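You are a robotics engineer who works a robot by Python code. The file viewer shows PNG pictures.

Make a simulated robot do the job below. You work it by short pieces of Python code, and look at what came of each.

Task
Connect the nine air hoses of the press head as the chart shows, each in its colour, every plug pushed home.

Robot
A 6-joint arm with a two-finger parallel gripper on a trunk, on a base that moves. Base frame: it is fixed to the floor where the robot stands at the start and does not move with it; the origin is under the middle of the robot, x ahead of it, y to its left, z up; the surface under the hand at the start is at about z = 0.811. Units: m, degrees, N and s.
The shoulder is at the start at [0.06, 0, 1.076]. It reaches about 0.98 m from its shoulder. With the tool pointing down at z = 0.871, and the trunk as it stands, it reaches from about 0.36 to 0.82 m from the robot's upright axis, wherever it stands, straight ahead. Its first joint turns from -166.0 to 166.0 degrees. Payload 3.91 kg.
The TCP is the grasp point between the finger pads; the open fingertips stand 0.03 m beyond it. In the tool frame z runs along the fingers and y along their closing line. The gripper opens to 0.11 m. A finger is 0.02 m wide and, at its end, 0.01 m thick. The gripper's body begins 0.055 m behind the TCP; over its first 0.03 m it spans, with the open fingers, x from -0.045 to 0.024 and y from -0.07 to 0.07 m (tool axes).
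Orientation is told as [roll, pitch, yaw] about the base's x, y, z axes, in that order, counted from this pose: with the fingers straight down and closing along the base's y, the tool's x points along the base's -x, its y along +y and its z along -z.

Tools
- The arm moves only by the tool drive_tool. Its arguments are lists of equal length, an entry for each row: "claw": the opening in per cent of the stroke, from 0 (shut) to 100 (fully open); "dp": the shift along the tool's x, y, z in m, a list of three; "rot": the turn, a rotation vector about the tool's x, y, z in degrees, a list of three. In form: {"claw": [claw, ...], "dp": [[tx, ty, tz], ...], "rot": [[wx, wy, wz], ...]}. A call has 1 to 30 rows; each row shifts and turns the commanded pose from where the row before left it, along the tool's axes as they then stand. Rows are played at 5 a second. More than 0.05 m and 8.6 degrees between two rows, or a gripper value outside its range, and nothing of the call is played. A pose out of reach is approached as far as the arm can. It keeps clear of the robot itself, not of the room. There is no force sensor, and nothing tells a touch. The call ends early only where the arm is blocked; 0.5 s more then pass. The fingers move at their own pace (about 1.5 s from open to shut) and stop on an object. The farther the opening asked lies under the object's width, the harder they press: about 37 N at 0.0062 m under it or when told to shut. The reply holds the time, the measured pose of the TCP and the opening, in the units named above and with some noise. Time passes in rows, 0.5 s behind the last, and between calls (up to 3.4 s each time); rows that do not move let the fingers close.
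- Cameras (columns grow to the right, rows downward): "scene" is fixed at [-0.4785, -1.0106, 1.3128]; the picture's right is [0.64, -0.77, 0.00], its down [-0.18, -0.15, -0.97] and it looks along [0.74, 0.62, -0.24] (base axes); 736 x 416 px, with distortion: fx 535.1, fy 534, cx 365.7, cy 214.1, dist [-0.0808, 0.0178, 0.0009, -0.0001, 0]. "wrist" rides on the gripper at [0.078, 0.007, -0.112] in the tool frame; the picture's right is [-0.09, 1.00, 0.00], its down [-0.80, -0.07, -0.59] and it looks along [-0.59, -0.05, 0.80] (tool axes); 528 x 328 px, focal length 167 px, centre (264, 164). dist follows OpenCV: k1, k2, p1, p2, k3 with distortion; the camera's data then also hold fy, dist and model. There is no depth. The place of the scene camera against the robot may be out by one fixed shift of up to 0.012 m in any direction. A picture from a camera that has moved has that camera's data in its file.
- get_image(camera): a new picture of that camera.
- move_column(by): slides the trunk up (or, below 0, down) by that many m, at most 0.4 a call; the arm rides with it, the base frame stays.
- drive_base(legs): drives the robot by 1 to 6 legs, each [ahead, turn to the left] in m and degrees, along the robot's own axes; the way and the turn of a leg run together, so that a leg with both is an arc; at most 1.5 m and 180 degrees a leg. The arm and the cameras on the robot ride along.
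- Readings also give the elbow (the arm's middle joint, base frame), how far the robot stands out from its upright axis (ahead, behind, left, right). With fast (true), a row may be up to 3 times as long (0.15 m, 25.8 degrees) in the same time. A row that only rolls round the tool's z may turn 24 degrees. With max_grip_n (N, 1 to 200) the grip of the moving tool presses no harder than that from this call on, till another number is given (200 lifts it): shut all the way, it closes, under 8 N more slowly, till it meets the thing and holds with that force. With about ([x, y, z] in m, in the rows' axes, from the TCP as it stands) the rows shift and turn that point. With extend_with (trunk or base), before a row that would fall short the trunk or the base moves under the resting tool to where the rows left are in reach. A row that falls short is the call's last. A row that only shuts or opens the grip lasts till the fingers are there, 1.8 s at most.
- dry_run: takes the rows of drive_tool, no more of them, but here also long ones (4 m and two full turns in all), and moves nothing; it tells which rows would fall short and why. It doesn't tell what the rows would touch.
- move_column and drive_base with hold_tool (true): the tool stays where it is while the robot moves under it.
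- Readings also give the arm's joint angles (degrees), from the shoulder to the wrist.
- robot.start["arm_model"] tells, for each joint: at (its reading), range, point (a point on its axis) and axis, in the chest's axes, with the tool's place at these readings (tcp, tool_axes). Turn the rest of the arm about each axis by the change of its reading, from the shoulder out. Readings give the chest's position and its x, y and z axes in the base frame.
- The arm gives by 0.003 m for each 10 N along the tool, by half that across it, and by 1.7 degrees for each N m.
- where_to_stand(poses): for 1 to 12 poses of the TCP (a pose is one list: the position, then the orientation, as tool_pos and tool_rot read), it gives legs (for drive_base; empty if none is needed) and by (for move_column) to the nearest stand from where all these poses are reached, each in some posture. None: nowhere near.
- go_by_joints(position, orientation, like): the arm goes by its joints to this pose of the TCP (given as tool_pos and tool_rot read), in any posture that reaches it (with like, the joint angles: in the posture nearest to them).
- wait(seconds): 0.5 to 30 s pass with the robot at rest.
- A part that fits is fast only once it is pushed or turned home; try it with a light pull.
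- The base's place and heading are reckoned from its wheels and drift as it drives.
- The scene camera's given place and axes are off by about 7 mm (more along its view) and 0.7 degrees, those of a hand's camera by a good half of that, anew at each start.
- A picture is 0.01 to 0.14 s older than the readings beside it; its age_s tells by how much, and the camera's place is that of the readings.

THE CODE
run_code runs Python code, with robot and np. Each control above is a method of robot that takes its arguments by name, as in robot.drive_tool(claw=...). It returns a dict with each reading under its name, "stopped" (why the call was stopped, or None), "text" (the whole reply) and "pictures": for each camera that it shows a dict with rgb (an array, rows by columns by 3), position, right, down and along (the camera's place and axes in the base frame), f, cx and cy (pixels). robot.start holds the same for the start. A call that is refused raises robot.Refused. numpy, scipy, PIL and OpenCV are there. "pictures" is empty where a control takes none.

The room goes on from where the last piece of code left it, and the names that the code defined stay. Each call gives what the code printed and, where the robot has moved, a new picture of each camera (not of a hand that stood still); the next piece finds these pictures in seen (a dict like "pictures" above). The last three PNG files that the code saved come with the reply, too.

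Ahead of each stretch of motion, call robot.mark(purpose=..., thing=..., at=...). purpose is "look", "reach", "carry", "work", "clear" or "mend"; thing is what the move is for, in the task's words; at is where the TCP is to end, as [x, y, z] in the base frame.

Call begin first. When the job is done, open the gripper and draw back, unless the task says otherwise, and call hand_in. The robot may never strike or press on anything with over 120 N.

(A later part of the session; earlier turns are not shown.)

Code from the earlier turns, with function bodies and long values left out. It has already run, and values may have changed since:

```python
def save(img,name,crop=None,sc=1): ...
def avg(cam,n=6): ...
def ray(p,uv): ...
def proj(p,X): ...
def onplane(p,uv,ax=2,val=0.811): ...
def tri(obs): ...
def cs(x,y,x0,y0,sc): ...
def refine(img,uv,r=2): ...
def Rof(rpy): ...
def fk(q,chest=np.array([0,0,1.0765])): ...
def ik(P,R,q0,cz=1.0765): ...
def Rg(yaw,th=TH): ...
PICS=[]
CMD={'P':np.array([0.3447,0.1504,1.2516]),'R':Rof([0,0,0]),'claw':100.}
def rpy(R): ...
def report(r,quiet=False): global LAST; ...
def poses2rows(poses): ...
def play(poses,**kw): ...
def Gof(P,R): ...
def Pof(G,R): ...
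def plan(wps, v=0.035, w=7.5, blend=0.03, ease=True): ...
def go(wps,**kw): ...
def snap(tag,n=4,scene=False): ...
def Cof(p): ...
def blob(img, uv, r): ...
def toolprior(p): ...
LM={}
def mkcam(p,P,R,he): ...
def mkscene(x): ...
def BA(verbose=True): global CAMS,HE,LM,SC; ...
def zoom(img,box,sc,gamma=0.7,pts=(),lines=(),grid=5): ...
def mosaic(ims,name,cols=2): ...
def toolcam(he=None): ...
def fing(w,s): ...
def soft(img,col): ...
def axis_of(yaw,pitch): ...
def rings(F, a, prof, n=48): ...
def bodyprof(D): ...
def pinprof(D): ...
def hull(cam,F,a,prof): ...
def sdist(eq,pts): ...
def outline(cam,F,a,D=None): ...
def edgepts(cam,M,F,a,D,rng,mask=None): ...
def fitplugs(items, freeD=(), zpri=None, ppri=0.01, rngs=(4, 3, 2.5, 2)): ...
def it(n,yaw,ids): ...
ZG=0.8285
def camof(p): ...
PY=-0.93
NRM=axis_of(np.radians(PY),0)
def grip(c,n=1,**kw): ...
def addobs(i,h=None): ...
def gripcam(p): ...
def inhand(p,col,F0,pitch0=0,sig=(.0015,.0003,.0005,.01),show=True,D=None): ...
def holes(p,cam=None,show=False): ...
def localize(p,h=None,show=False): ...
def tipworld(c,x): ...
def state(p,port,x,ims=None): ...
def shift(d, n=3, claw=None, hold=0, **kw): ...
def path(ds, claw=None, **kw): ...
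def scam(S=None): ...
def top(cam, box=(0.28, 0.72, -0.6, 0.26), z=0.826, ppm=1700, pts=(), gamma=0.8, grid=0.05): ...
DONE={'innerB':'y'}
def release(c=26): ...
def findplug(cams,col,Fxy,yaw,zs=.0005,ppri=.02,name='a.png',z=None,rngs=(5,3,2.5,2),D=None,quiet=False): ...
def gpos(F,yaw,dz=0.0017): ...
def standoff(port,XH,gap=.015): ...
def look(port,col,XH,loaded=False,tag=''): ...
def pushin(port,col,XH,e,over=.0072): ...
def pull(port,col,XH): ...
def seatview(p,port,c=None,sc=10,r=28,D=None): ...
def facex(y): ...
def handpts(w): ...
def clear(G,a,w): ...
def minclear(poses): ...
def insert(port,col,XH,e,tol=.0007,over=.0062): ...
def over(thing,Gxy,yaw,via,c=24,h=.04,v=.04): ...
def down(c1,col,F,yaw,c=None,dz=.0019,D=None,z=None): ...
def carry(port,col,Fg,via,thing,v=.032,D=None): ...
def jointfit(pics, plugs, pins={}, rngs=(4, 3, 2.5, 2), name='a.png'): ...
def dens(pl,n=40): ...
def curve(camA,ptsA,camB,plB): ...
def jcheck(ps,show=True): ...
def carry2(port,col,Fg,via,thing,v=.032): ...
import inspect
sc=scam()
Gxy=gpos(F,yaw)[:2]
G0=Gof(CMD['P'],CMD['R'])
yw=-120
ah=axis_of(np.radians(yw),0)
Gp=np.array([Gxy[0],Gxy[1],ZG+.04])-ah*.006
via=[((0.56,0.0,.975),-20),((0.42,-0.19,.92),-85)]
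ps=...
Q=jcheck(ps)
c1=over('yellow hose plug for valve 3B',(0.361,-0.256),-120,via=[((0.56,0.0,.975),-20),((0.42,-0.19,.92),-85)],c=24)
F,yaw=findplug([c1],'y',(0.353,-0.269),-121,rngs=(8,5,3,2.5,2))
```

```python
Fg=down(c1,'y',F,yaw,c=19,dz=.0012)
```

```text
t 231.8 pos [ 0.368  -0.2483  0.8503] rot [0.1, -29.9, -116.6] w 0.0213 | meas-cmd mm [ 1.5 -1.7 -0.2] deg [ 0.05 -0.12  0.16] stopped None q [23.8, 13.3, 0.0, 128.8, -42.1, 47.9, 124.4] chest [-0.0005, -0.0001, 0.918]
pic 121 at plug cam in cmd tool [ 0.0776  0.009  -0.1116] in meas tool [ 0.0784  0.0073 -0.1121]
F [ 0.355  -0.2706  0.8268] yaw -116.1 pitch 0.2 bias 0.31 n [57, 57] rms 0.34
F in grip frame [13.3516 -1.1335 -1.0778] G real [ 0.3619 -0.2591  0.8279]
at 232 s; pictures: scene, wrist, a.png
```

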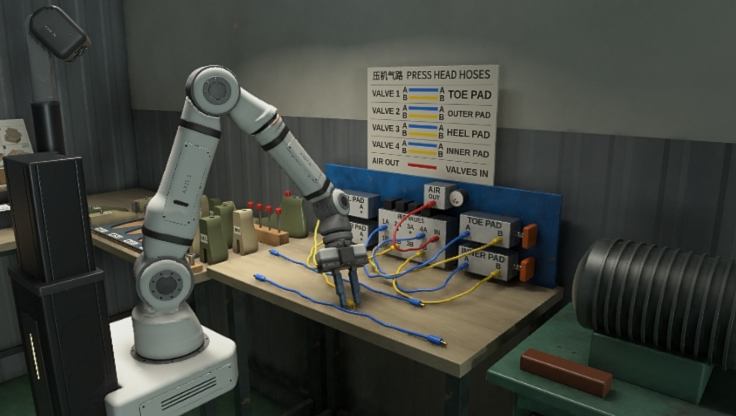

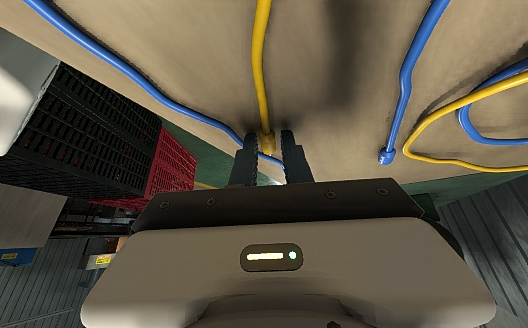

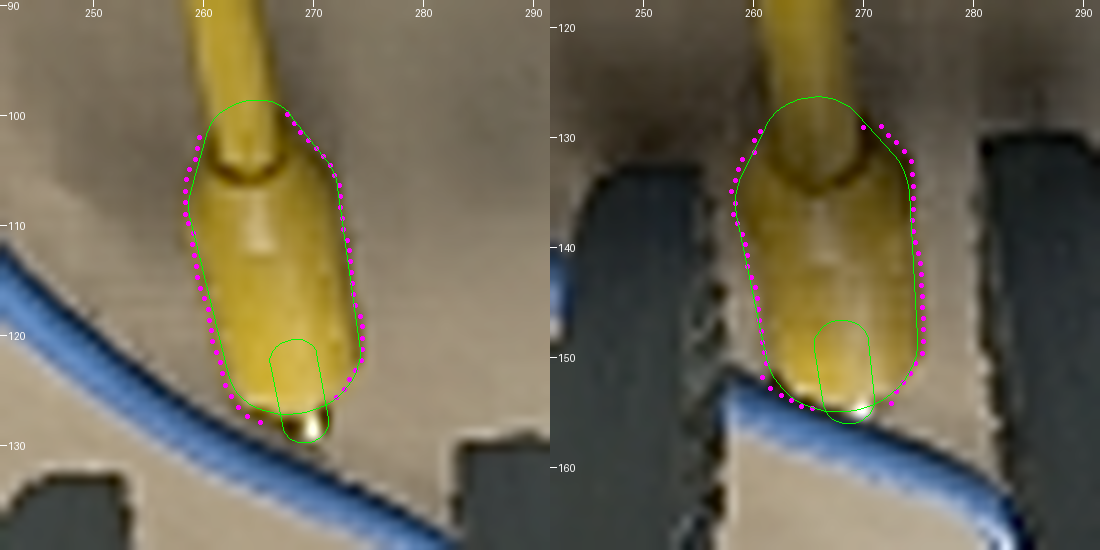

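```python
via=[((0.445,-0.18,.935),-70),((0.535,-0.15,.96),-24),((0.625,-0.165,.942),-2),((0.648,-0.175,.90),PY)]
XH,Gs=carry2('3B','y',Fg,via,'yellow hose plug to valve 3B')
print(XH,Gs)
p=snap('before 3B');c=localize(p);print(list(c['h']),(Gof(c['P'],c['R'])-Gof(CMD['P'],CMD['R']))*1e3)
zoom(p['rgb'],(190,50,340,185),6,grid=0,pts=proj(c,[LM['3B']])).save('a.png')
```

```text
t 232.4 pos [ 0.3663 -0.2464  0.8494] rot [0.0, -30.0, -116.6] w 0.0132 | meas-cmd mm [-0.2  0.2 -1.1] deg [-0.   -0.    0.11] stopped None q [23.8, 13.3, 0.0, 128.9, -42.1, 48.0, 124.4] chest [-0.0006, -0.0001, 0.9179]
pic 122 gripped cam in cmd tool [ 0.0773  0.0068 -0.1117] in meas tool [ 0.0766  0.0073 -0.1126]
in hand F mm [13.0227  0.0237 -1.0279] pitch 0.15630484870708292 n 9
{'tip': 39, 'finger': 53, 'root': 80, 'rail': 72, 'lump': 52, 'cam': 176, 'wrist': 110}
q min [ 12.  -1.   0. 104. -42.  28. -35.] max [ 23.  21.   0. 129.  20.  50. 123.] max step [ 2.  4.  0.  5.  9.  3. 15.]
t 236.9 pos [ 0.6366 -0.1754  0.9219] rot [0.4, -30.0, -1.0] w 0.0131 | meas-cmd mm [ 1.6 -0.6 -0.6] deg [ 0.35 -0.01  0.13] stopped None q [20.2, 20.8, 0.0, 103.4, 20.7, 28.7, -35.2] chest [-0.0003, -0.0001, 0.9179]
[ 0.0127  0.     -0.001   0.    ] [ 0.6574 -0.1812  0.858 ]
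pic 123 before 3B cam in cmd tool [ 0.0765  0.0044 -0.1102] in meas tool [ 0.0776  0.0057 -0.1115]
['heelA', 'outerA', '3A'] [ 0.7638 -0.3679 -0.093 ]
at 237 s; pictures: scene, wrist, b.png, a.png
```

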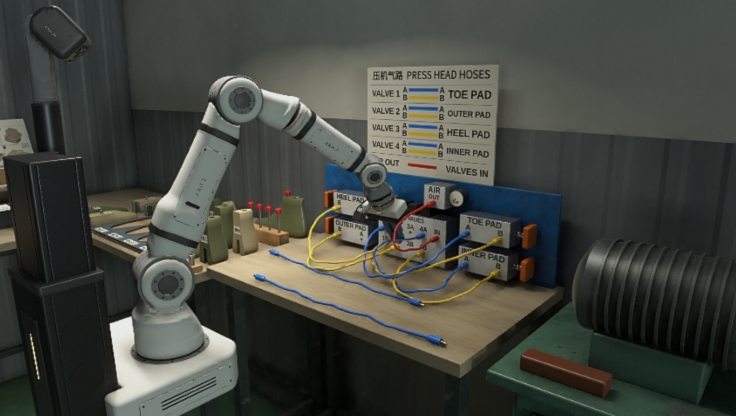

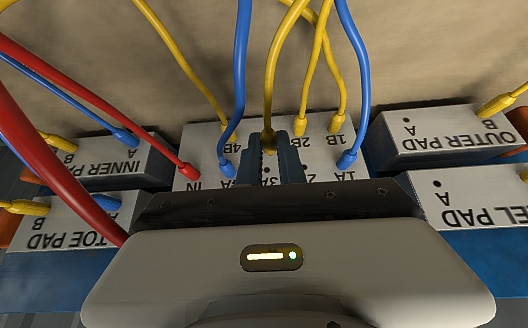

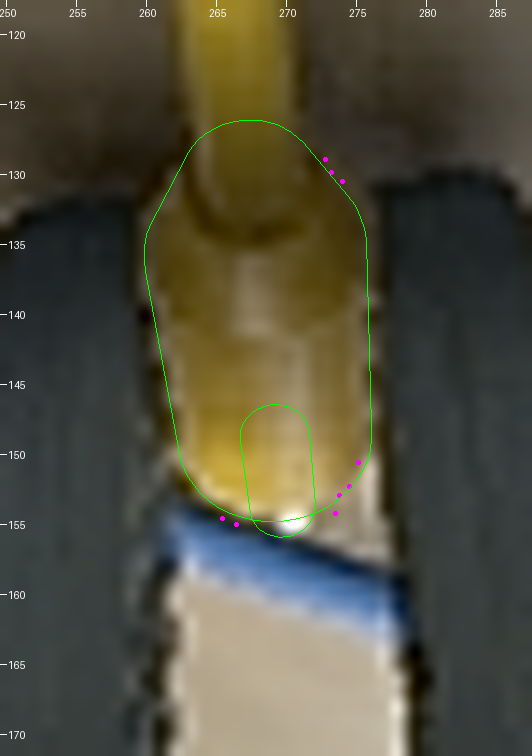

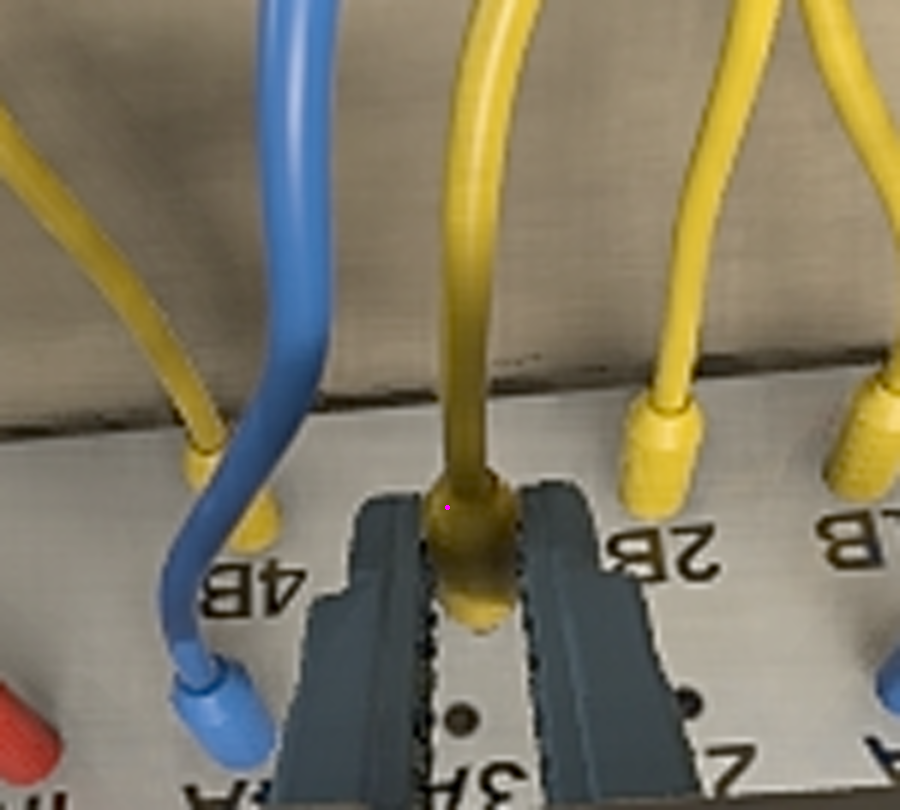

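```python
for i,p in enumerate(PICS):
    if i>=88: print(i,p['tag'],round(p['w'],4))
idx=[i for i,p in enumerate(PICS) if p['tag']=='gripped'][-4:]
ims=[zoom(PICS[i]['rgb'],(255,122,282,166),12) for i in idx]
mosaic(ims,'a.png',4);print(idx)
```

```text
88 at plug 0.0263
89 gripped 0.0134
90 1A  0.013
91 1A mouth 0.013
92 1A half 0.013
93 1A home 0.013
94 1A pull 0.013
95 over yellow hose, left plug 0.027
96 at plug 0.027
97 gripped 0.0132
98 outerB  0.0132
99 outerB mouth 0.0132
100 outerB half 0.0132
101 outerB home 0.0132
102 outerB pull 0.0132
103 over y2R 0.0243
104 at plug 0.0222
105 gripped 0.0136
106 above 2B 0.0136
107 2B  0.0136
108 2B mouth 0.0136
109 2B half 0.0136
110 2B home 0.0136
111 2B pull 0.0136
112 over yellow hose, left plug 0.0245
113 at plug 0.0245
114 gripped 0.0133
115 heelB  0.0133
116 heelB mouth 0.0133
117 heelB half 0.0134
118 heelB home 0.0134
119 heelB pull 0.0134
120 over yellow hose plug for valve 3B 0.0261
121 at plug 0.0213
122 gripped 0.0132
123 before 3B 0.0131
[97, 105, 114, 122]
at 237 s; pictures: a.png
```

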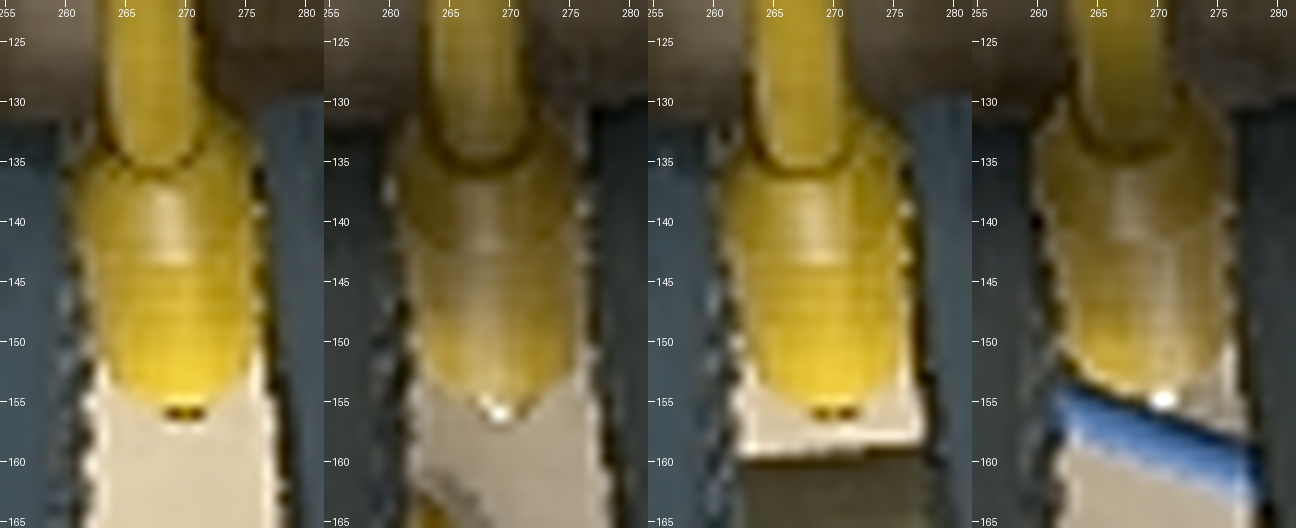

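```python
XH=np.array([.0136,0,-.0013,0])
Gs=standoff('3B',XH,.014)
go([(Gs-NRM*.004+[0,0,.002],(0,-30,PY),0),(Gs,(0,-30,PY),0)],v=.014,blend=.004)
e,x=look('3B','y',XH)
```

```text
t 238.9 pos [ 0.646  -0.1815  0.8793] rot [0.4, -30.0, -1.0] w 0.0131 | meas-cmd mm [ 1.4 -0.5 -1.4] deg [ 0.35 -0.01  0.13] stopped None q [20.6, 25.3, 0.0, 103.9, 24.7, 24.4, -39.9] chest [-0.0002, -0.0002, 0.9179]
pic 124 3B  cam in cmd tool [ 0.077   0.0045 -0.1101] in meas tool [ 0.0775  0.0056 -0.1121]
in hand F mm [11.912  -0.199  -1.3818] pitch 0.13757994637269266 n 13
holes ['outerA', '3B'] tip-port mm (in,left,up) [-13.46  -0.55  -0.57] axis deg [0.14 0.  ] pose-cmd [ 0.53 -0.63 -0.57]
at 239 s; pictures: scene, wrist, a.png
```

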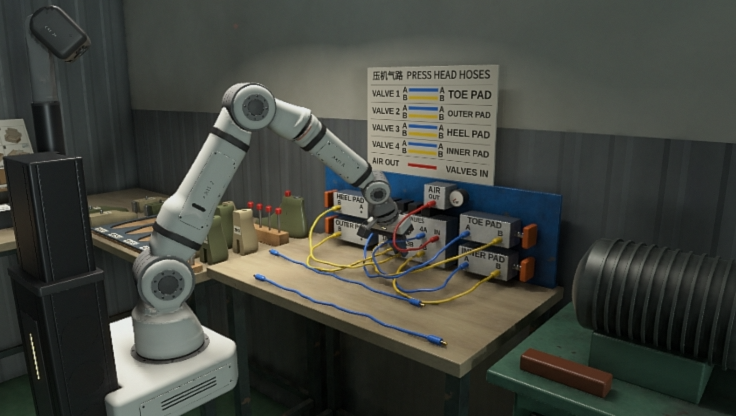

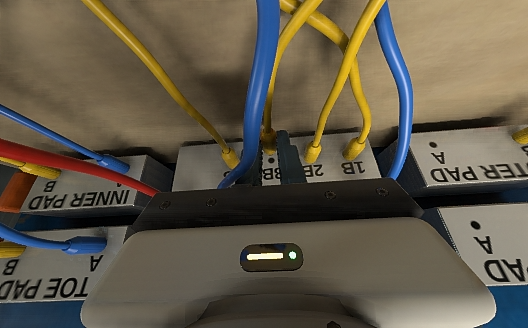

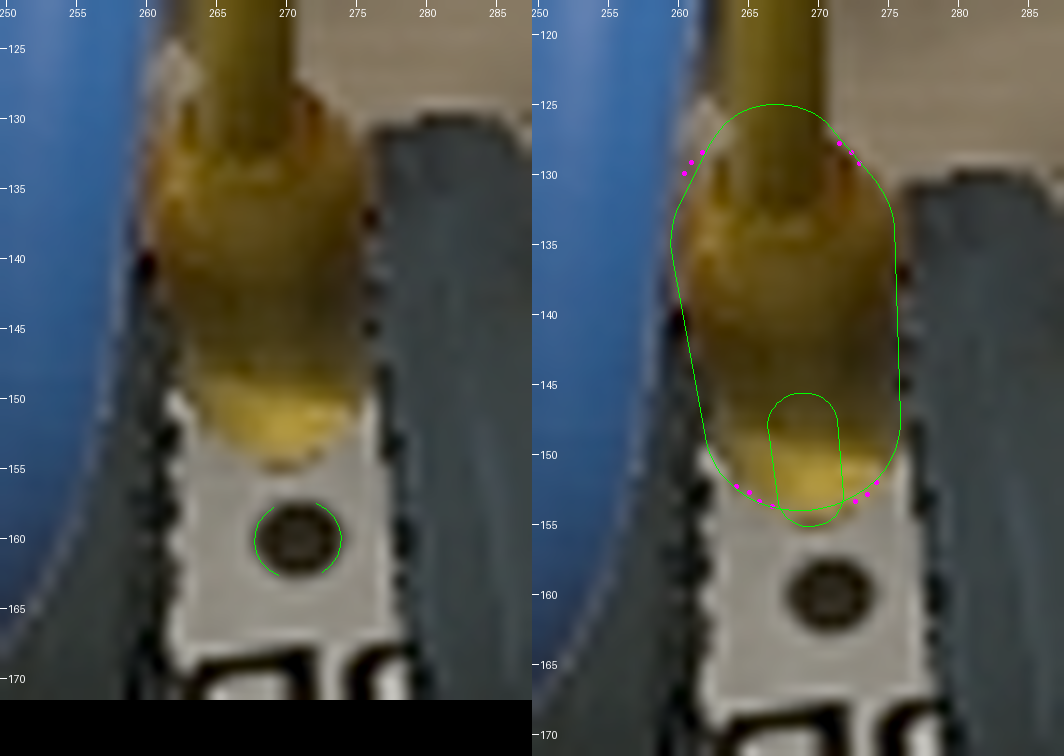

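```python
ims=[]
for i in (107,124,108,110):
    x,im=inhand(PICS[i],'y',[.0145,0,-.0016]);ims.append(zoom(PICS[i]['rgb'],(255,122,282,168),12))
mosaic(ims,'a.png',4)
```

```text
in hand F mm [14.9233  0.0381 -1.52  ] pitch 0.000424233039261837 n 15
in hand F mm [12.5489 -0.1224 -1.6663] pitch 0.17862649447667933 n 14
in hand F mm [15.0772 -0.0237 -1.4764] pitch 0.0019256448464601667 n 16
in hand F mm [14.8857  0.0086 -1.3947] pitch 0.08693906783963501 n 16
at 239 s; pictures: a.png
```

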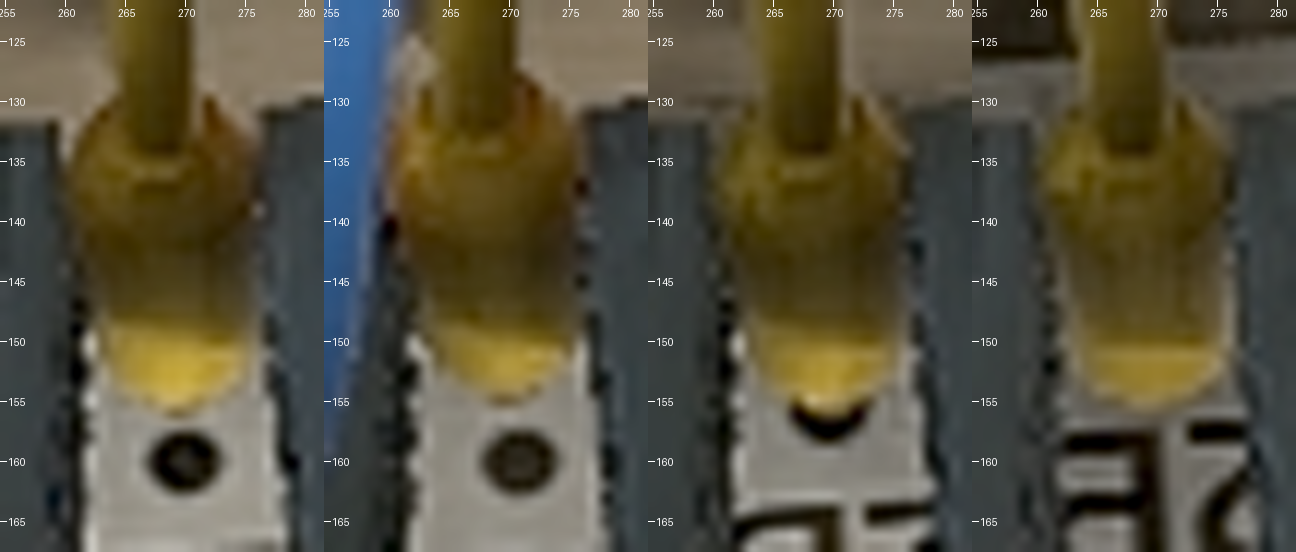

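```python
XH=np.array([.0127,0,-.0017,0])
e=state(PICS[-1],'3B',XH);e[2]*=2
e=insert('3B','y',XH,e,over=.0072)
```

```text
holes ['outerA', '3B'] tip-port mm (in,left,up) [-14.36  -0.55  -0.97] axis deg [0.14 0.  ] pose-cmd [ 0.53 -0.63 -0.57]
t 240.0 pos [ 0.6567 -0.1808  0.8816] rot [0.4, -30.0, -1.0] w 0.0131 | meas-cmd mm [-0.  -0.1  0.1] deg [ 0.35 -0.01  0.13] stopped None q [20.1, 26.6, 0.0, 101.5, 23.3, 25.3, -38.0] chest [-0.0003, -0.0002, 0.9179]
pic 125 3B mouth cam in cmd tool [ 0.0766  0.0055 -0.1099] in meas tool [ 0.0766  0.0062 -0.1098]
in hand F mm [14.4703  0.1205 -1.5925] pitch -0.13339279499814094 n 13
holes ['outerA'] tip-port mm (in,left,up) [-1.68  0.13  0.33] axis deg [0.11 0.03] pose-cmd [ 1.05 -0.39 -0.07]
t 241.2 pos [ 0.6651 -0.1817  0.8813] rot [0.2, -30.0, -1.0] w 0.0131 | meas-cmd mm [-0.8 -0.7  0. ] deg [ 0.17 -0.    0.03] stopped None q [19.7, 27.5, 0.0, 100.0, 22.2, 25.8, -36.6] chest [-0.0005, -0.0003, 0.9179]
pic 126 3B half cam in cmd tool [ 0.0778  0.0063 -0.1123] in meas tool [ 0.0771  0.0072 -0.1119]
in hand F mm [13.2556 -0.0197 -1.6294] pitch -0.057647903566437626 n 12
holes ['outerA'] tip-port mm (in,left,up) [5.64 0.32 0.46] axis deg [ 0.09 -0.05] pose-cmd [-0.8  -0.06  0.34]
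t 242.5 pos [ 0.674  -0.1812  0.8817] rot [0.4, -28.9, -1.0] w 0.0132 | meas-cmd mm [-6.2  0.   0.4] deg [0.37 1.09 0.13] stopped None q [19.4, 28.8, 0.0, 97.5, 20.1, 27.7, -34.2] chest [-0.001, -0.0008, 0.9167]
pic 127 3B home cam in cmd tool [ 0.0815  0.0043 -0.1156] in meas tool [ 0.0785  0.005  -0.1107]
in hand F mm [12.6205 -0.0992 -1.6121] pitch 0.06760465006570564 n 15
holes ['outerA'] tip-port mm (in,left,up) [13.44  0.65 -0.16] axis deg [ 0.2 -1.1] pose-cmd [-7.22  0.32  0.18]
at 243 s; pictures: scene, wrist, a.png
```

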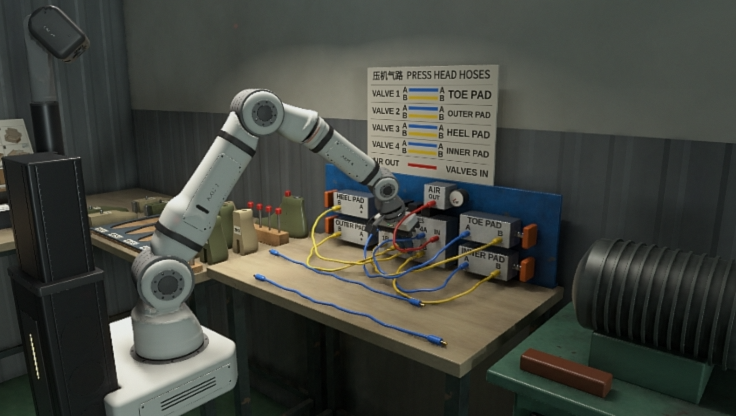

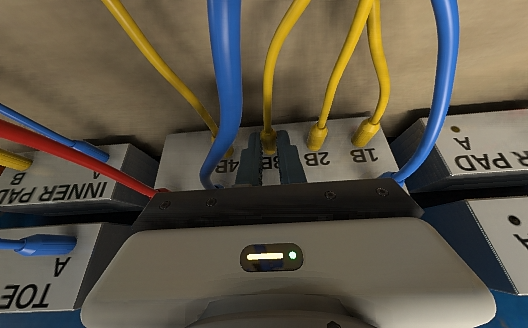

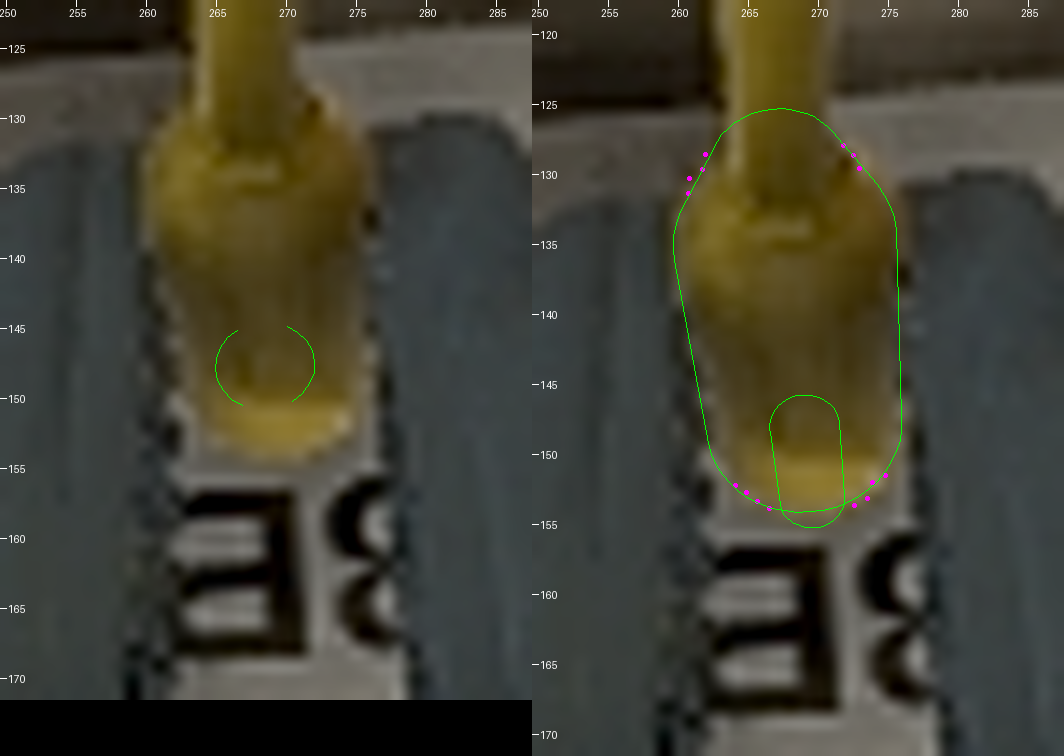

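```python
e,x=pull('3B','y',XH)
ims=[zoom(PICS[i]['rgb'],(255,122,282,170),12) for i in (110,111,127,128)]
mosaic(ims,'b.png',4)
```

```text
t 243.4 pos [ 0.6736 -0.1812  0.8812] rot [0.3, -29.8, -0.8] w 0.0131 | meas-cmd mm [ 2.9 -0.1 -0.1] deg [0.26 0.2  0.28] stopped None q [19.6, 28.2, 0.0, 98.7, 21.8, 26.2, -36.0] chest [0.0001, -0.0007, 0.9169]
pic 128 3B pull cam in cmd tool [ 0.0762  0.0048 -0.1104] in meas tool [ 0.0791  0.0058 -0.1116]
in hand F mm [13.3837  0.1181 -1.5383] pitch 0.008347851220677549 n 13
holes ['outerA'] tip-port mm (in,left,up) [13.28  0.43  0.08] axis deg [ 0.23 -0.14] pose-cmd [ 2.01 -0.07 -0.  ]
at 243 s; pictures: scene, wrist, a.png, b.png
```

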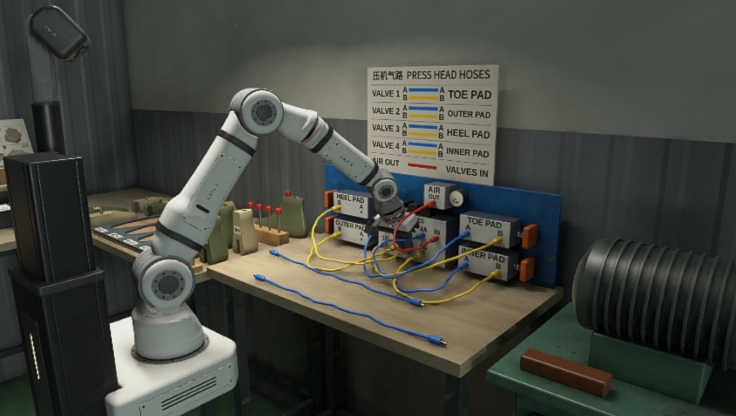

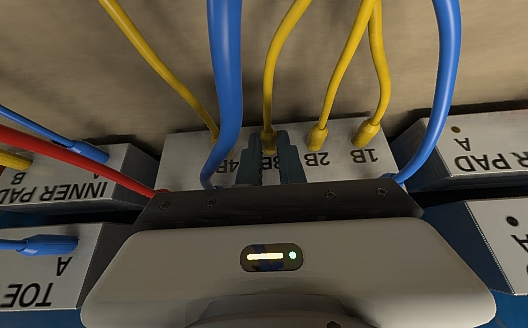

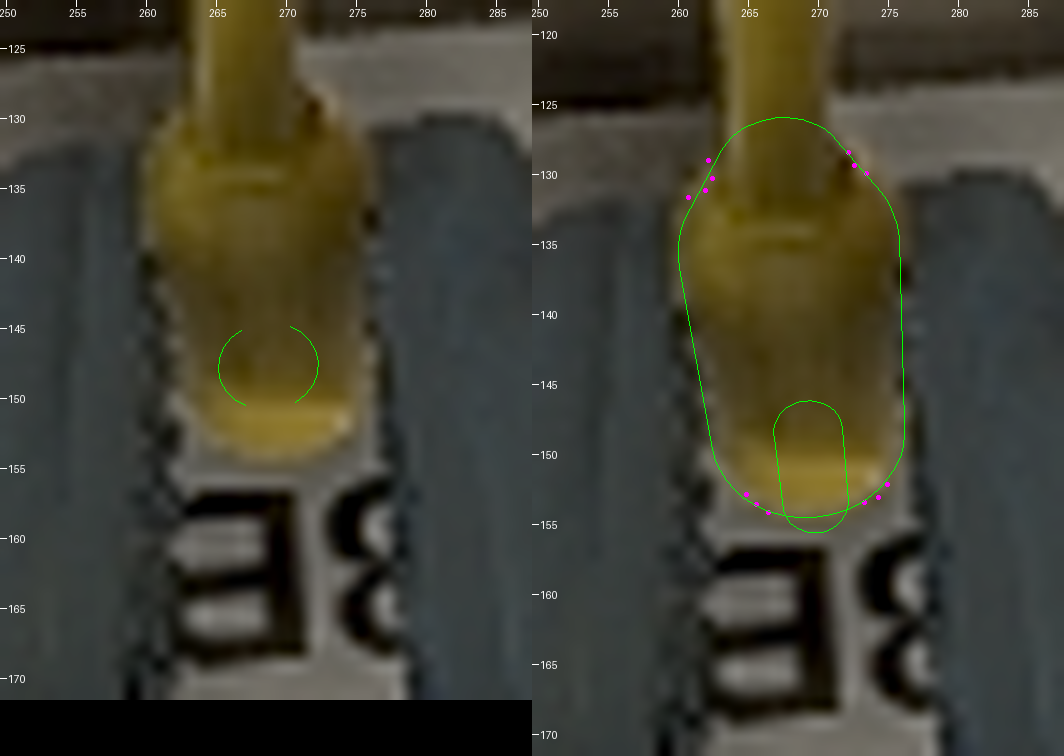

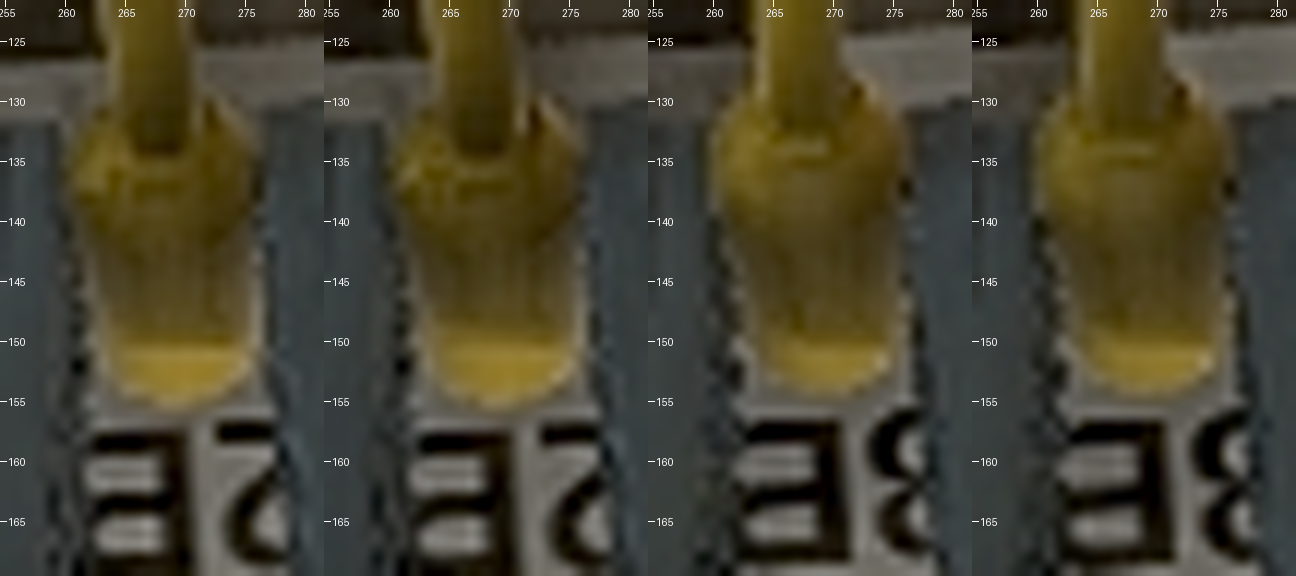

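```python
DONE['3B']='y'
release(20)
sc=scam()
top(sc,(0.28,0.72,-0.56,0.26),ppm=1500).save('a.png')
zoom(sc['rgb'],(240,180,500,360),4,grid=0).save('b.png')
F,yaw=findplug([sc],'b',(0.501,0.178),86,rngs=(4,3,2.5,2),name='c.png')
```

```text
t 244.2 pos [ 0.6724 -0.1815  0.881 ] rot [0.4, -29.9, -0.9] w 0.0224 | meas-cmd mm [ 1.7 -0.4 -0.3] deg [0.35 0.09 0.23] stopped None q [19.6, 28.1, 0.0, 98.8, 22.0, 26.3, -36.4] chest [-0.0002, -0.0007, 0.9169]
F [0.5021 0.1753 0.8268] yaw 83.3 pitch -0.0 bias -0.17 n [19] rms 0.09
at 244 s; pictures: scene, wrist, a.png, b.png, c.png
```

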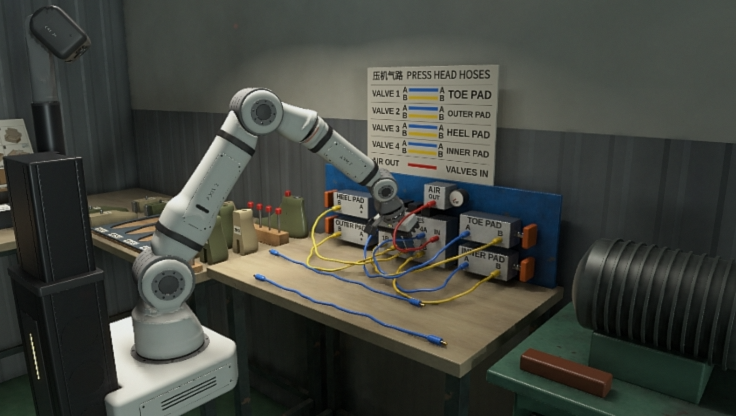

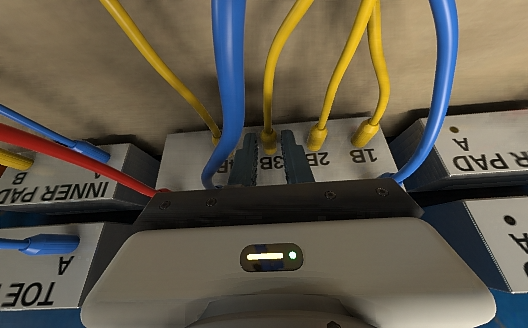

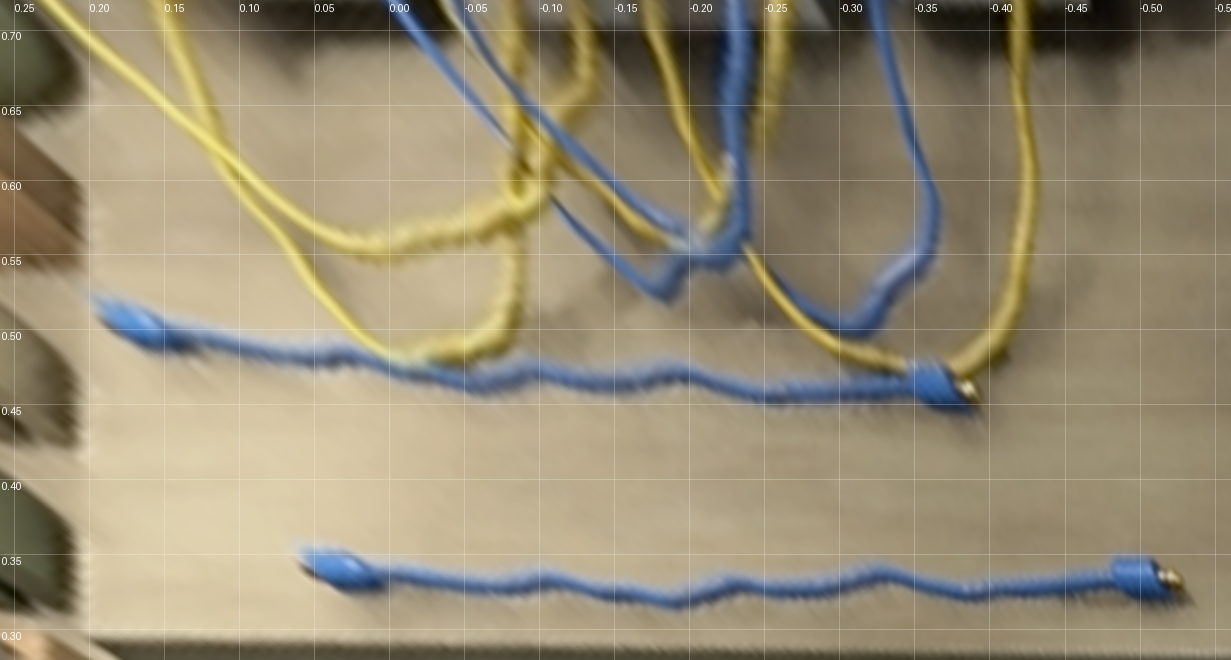

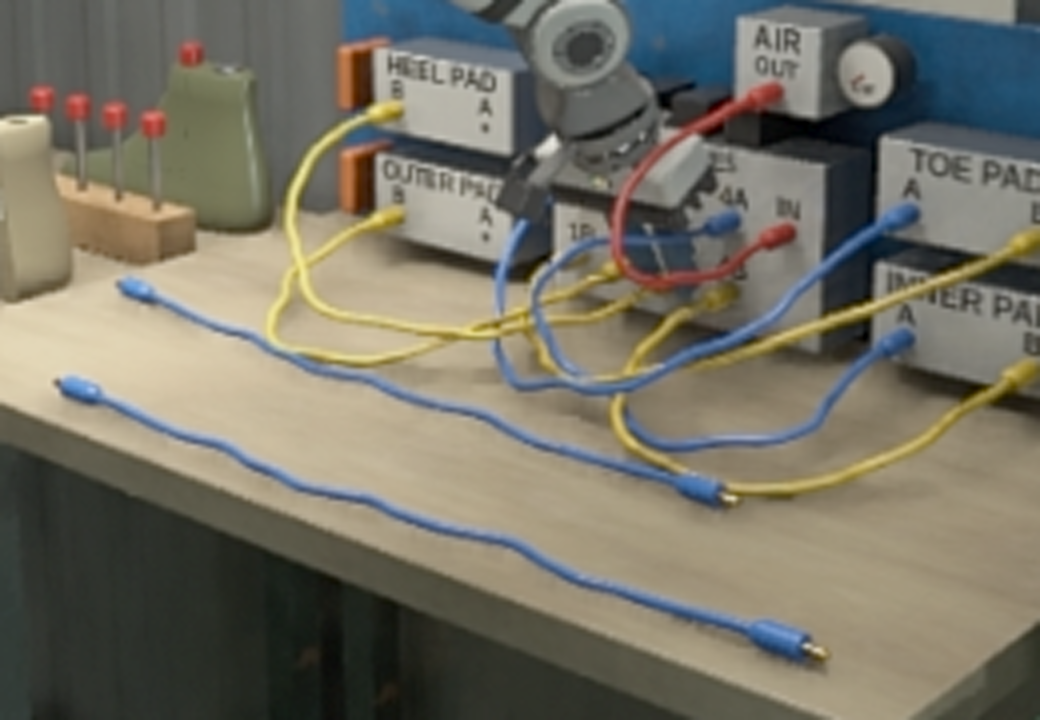

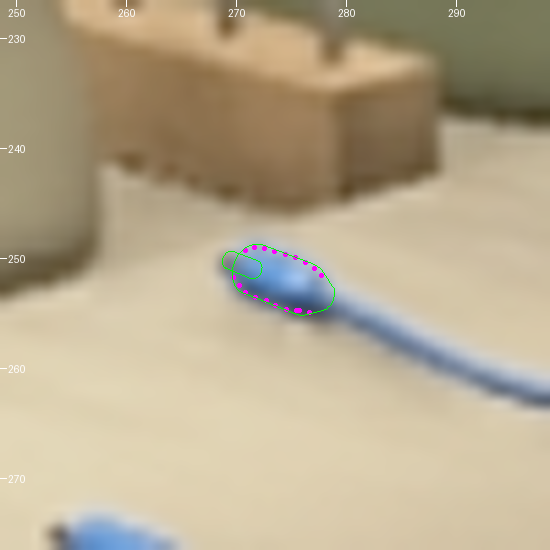

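```python
via=[((0.652,-0.175,.95),PY),((0.58,-0.06,.975),22),((0.505,0.085,.93),70)]
G0=Gof(CMD['P'],CMD['R'])
ps=plan([(G0+[-.022,0,.036],(0,-30,PY),CMD['claw'])]+[(g,(0,-30,y),24) for g,y in via]+[((0.5,0.156,.8685),(0,-30,85),24)],v=.04,blend=.04)
Q=jcheck(ps);print(len(ps),minclear(ps))
if Q[:,3].max()<143 and np.abs(np.diff(Q,axis=0)).max()<20:
    c1=over('blue hose plug for outer pad A',(0.5,0.162),85,via=via,c=24)
    F,yaw=findplug([c1],'b',(0.502,0.176),85,rngs=(8,5,3,2.5,2))
```

```text
q min [  -5.    5.    0.  100.   18.   27. -108.] max [ 20.  26.   0. 119.  41.  51. -32.] max step [3. 4. 0. 4. 3. 4. 8.]
17 {'tip': 11, 'finger': 24, 'root': 51, 'rail': 44, 'lump': 23, 'cam': 147, 'wrist': 60}
{'tip': 11, 'finger': 24, 'root': 51, 'rail': 44, 'lump': 23, 'cam': 147, 'wrist': 60}
t 248.1 pos [0.4982 0.1436 0.8913] rot [-0.2, -30.3, 85.2] w 0.0261 | meas-cmd mm [-0.1  0.5  0.3] deg [ 0.28 -0.2   0.1 ] stopped None q [-5.4, 14.4, 0.0, 119.0, 41.2, 48.6, -108.2] chest [-0.0002, -0.0007, 0.9169]
pic 129 over blue hose plug for outer pad A cam in cmd tool [ 0.0796  0.0059 -0.112 ] in meas tool [ 0.0796  0.0057 -0.1124]
F [0.5008 0.1759 0.8268] yaw 84.7 pitch -0.4 bias -0.07 n [58] rms 0.17
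at 248 s; pictures: scene, wrist, b.png, a.png
```

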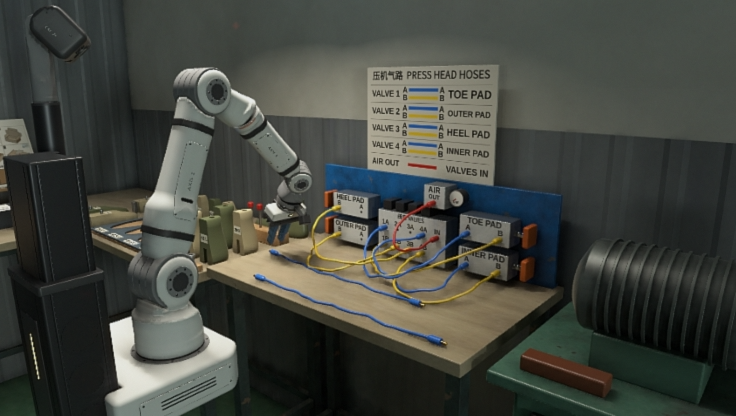

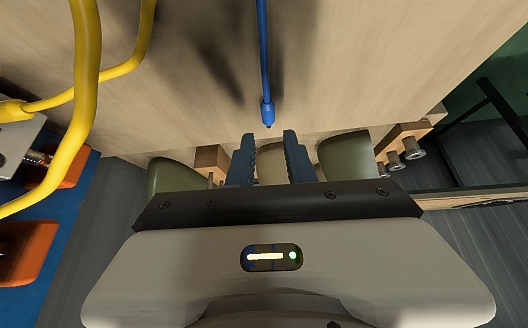

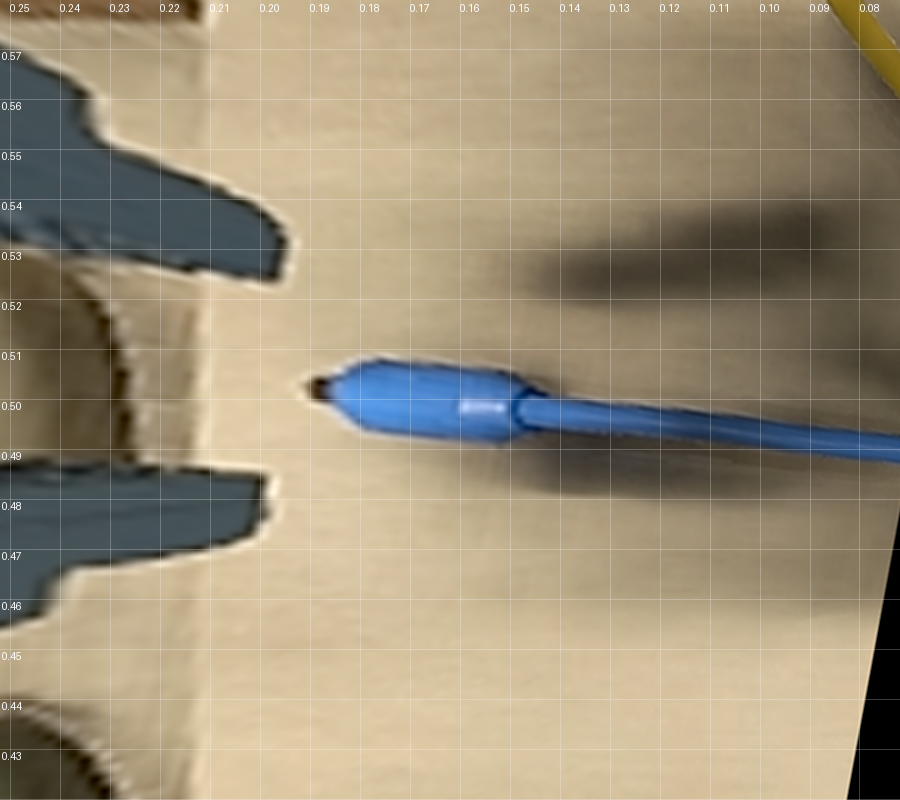

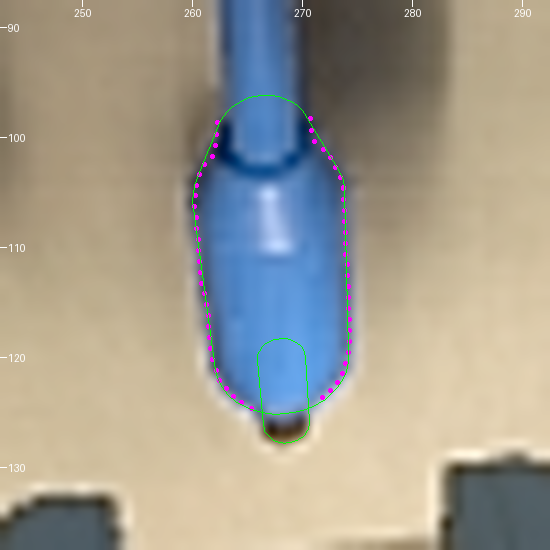

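```python
Fg=down(c1,'b',F,yaw,dz=.0012)
```

```text
t 249.3 pos [0.4994 0.148  0.8518] rot [-0.1, -30.3, 85.1] w 0.0261 | meas-cmd mm [ 1.1 -0.5  1.3] deg [ 0.29 -0.11  0.33] stopped None q [-6.1, 18.4, 0.0, 120.8, 45.3, 44.0, -113.2] chest [-0.0001, -0.0007, 0.9169]
pic 130 at plug cam in cmd tool [ 0.0791  0.0049 -0.1115] in meas tool [ 0.0787  0.0067 -0.1105]
F [0.5011 0.1783 0.8244] yaw 84.3 pitch -0.2 bias 0.01 n [56, 56] rms 0.24
F in grip frame [17.1428  0.4772 -4.0795] G real [0.5    0.1612 0.8284]
at 249 s; pictures: scene, wrist, a.png
```

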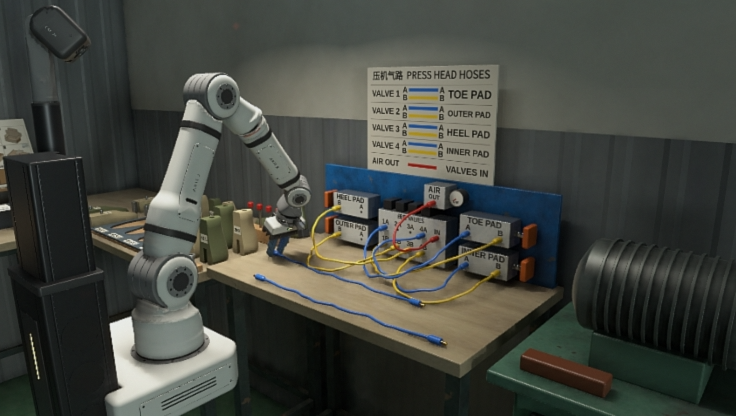

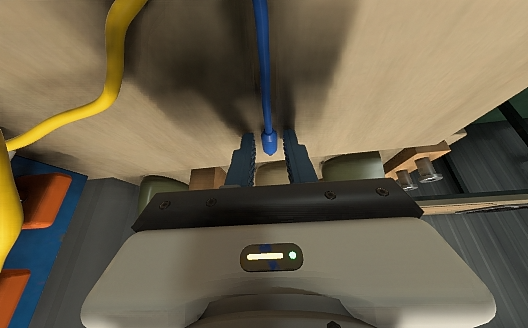

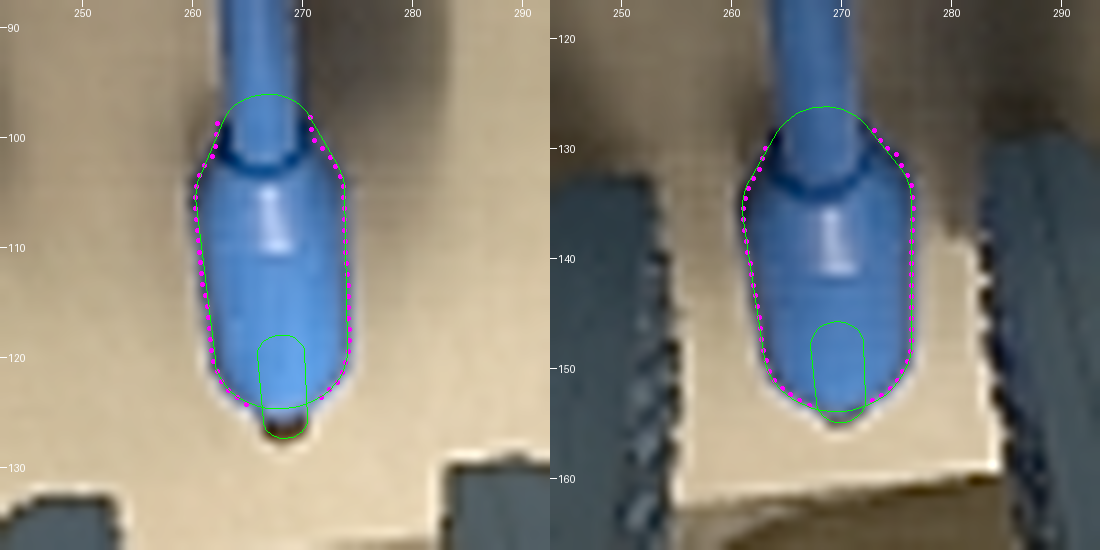

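```python
Fg=np.array([.0136,0,-.002])
via=[((0.505,0.09,.915),62),((0.575,0.005,.925),16),((0.625,-0.003,.885),PY)]
XH,e=carry('outerA','b',Fg,via,'blue hose plug to outer pad A')
print(XH,e)
```

```text
t 250.1 pos [0.4994 0.148  0.8517] rot [-0.1, -30.3, 85.0] w 0.0128 | meas-cmd mm [ 1.1 -0.5  1.2] deg [ 0.29 -0.11  0.23] stopped None q [-6.1, 18.5, 0.0, 120.8, 45.3, 44.0, -113.2] chest [-0.0002, -0.0007, 0.9169]
pic 131 gripped cam in cmd tool [ 0.0791  0.0049 -0.1114] in meas tool [ 0.0787  0.0064 -0.1105]
in hand F mm [13.2823  0.266  -2.0722] pitch 0.0008261013268618218 n 16
{'tip': 31, 'finger': 44, 'root': 72, 'rail': 64, 'lump': 43, 'cam': 168, 'wrist': 80}
t 253.8 pos [ 0.6468 -0.0025  0.8788] rot [0.2, -29.9, -0.7] w 0.0128 | meas-cmd mm [ 0.4 -1.4  1.2] deg [0.17 0.1  0.33] stopped None q [0.0, 21.8, 0.0, 109.9, -0.6, 18.4, 1.1] chest [-0.0004, -0.0007, 0.9169]
pic 132 outerA  cam in cmd tool [ 0.0762  0.0038 -0.1119] in meas tool [ 0.0774  0.0061 -0.1109]
in hand F mm [14.5106 -0.1929 -2.4557] pitch -0.7949954843836481 n 16
holes ['outerA'] tip-port mm (in,left,up) [-14.29   0.02   1.17] axis deg [ 0.3  -0.07] pose-cmd [ 0.71 -0.14  1.21]
[ 0.0135  0.     -0.0021  0.    ] [-0.0143  0.      0.0012]
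at 254 s; pictures: scene, wrist, b.png, a.png
```

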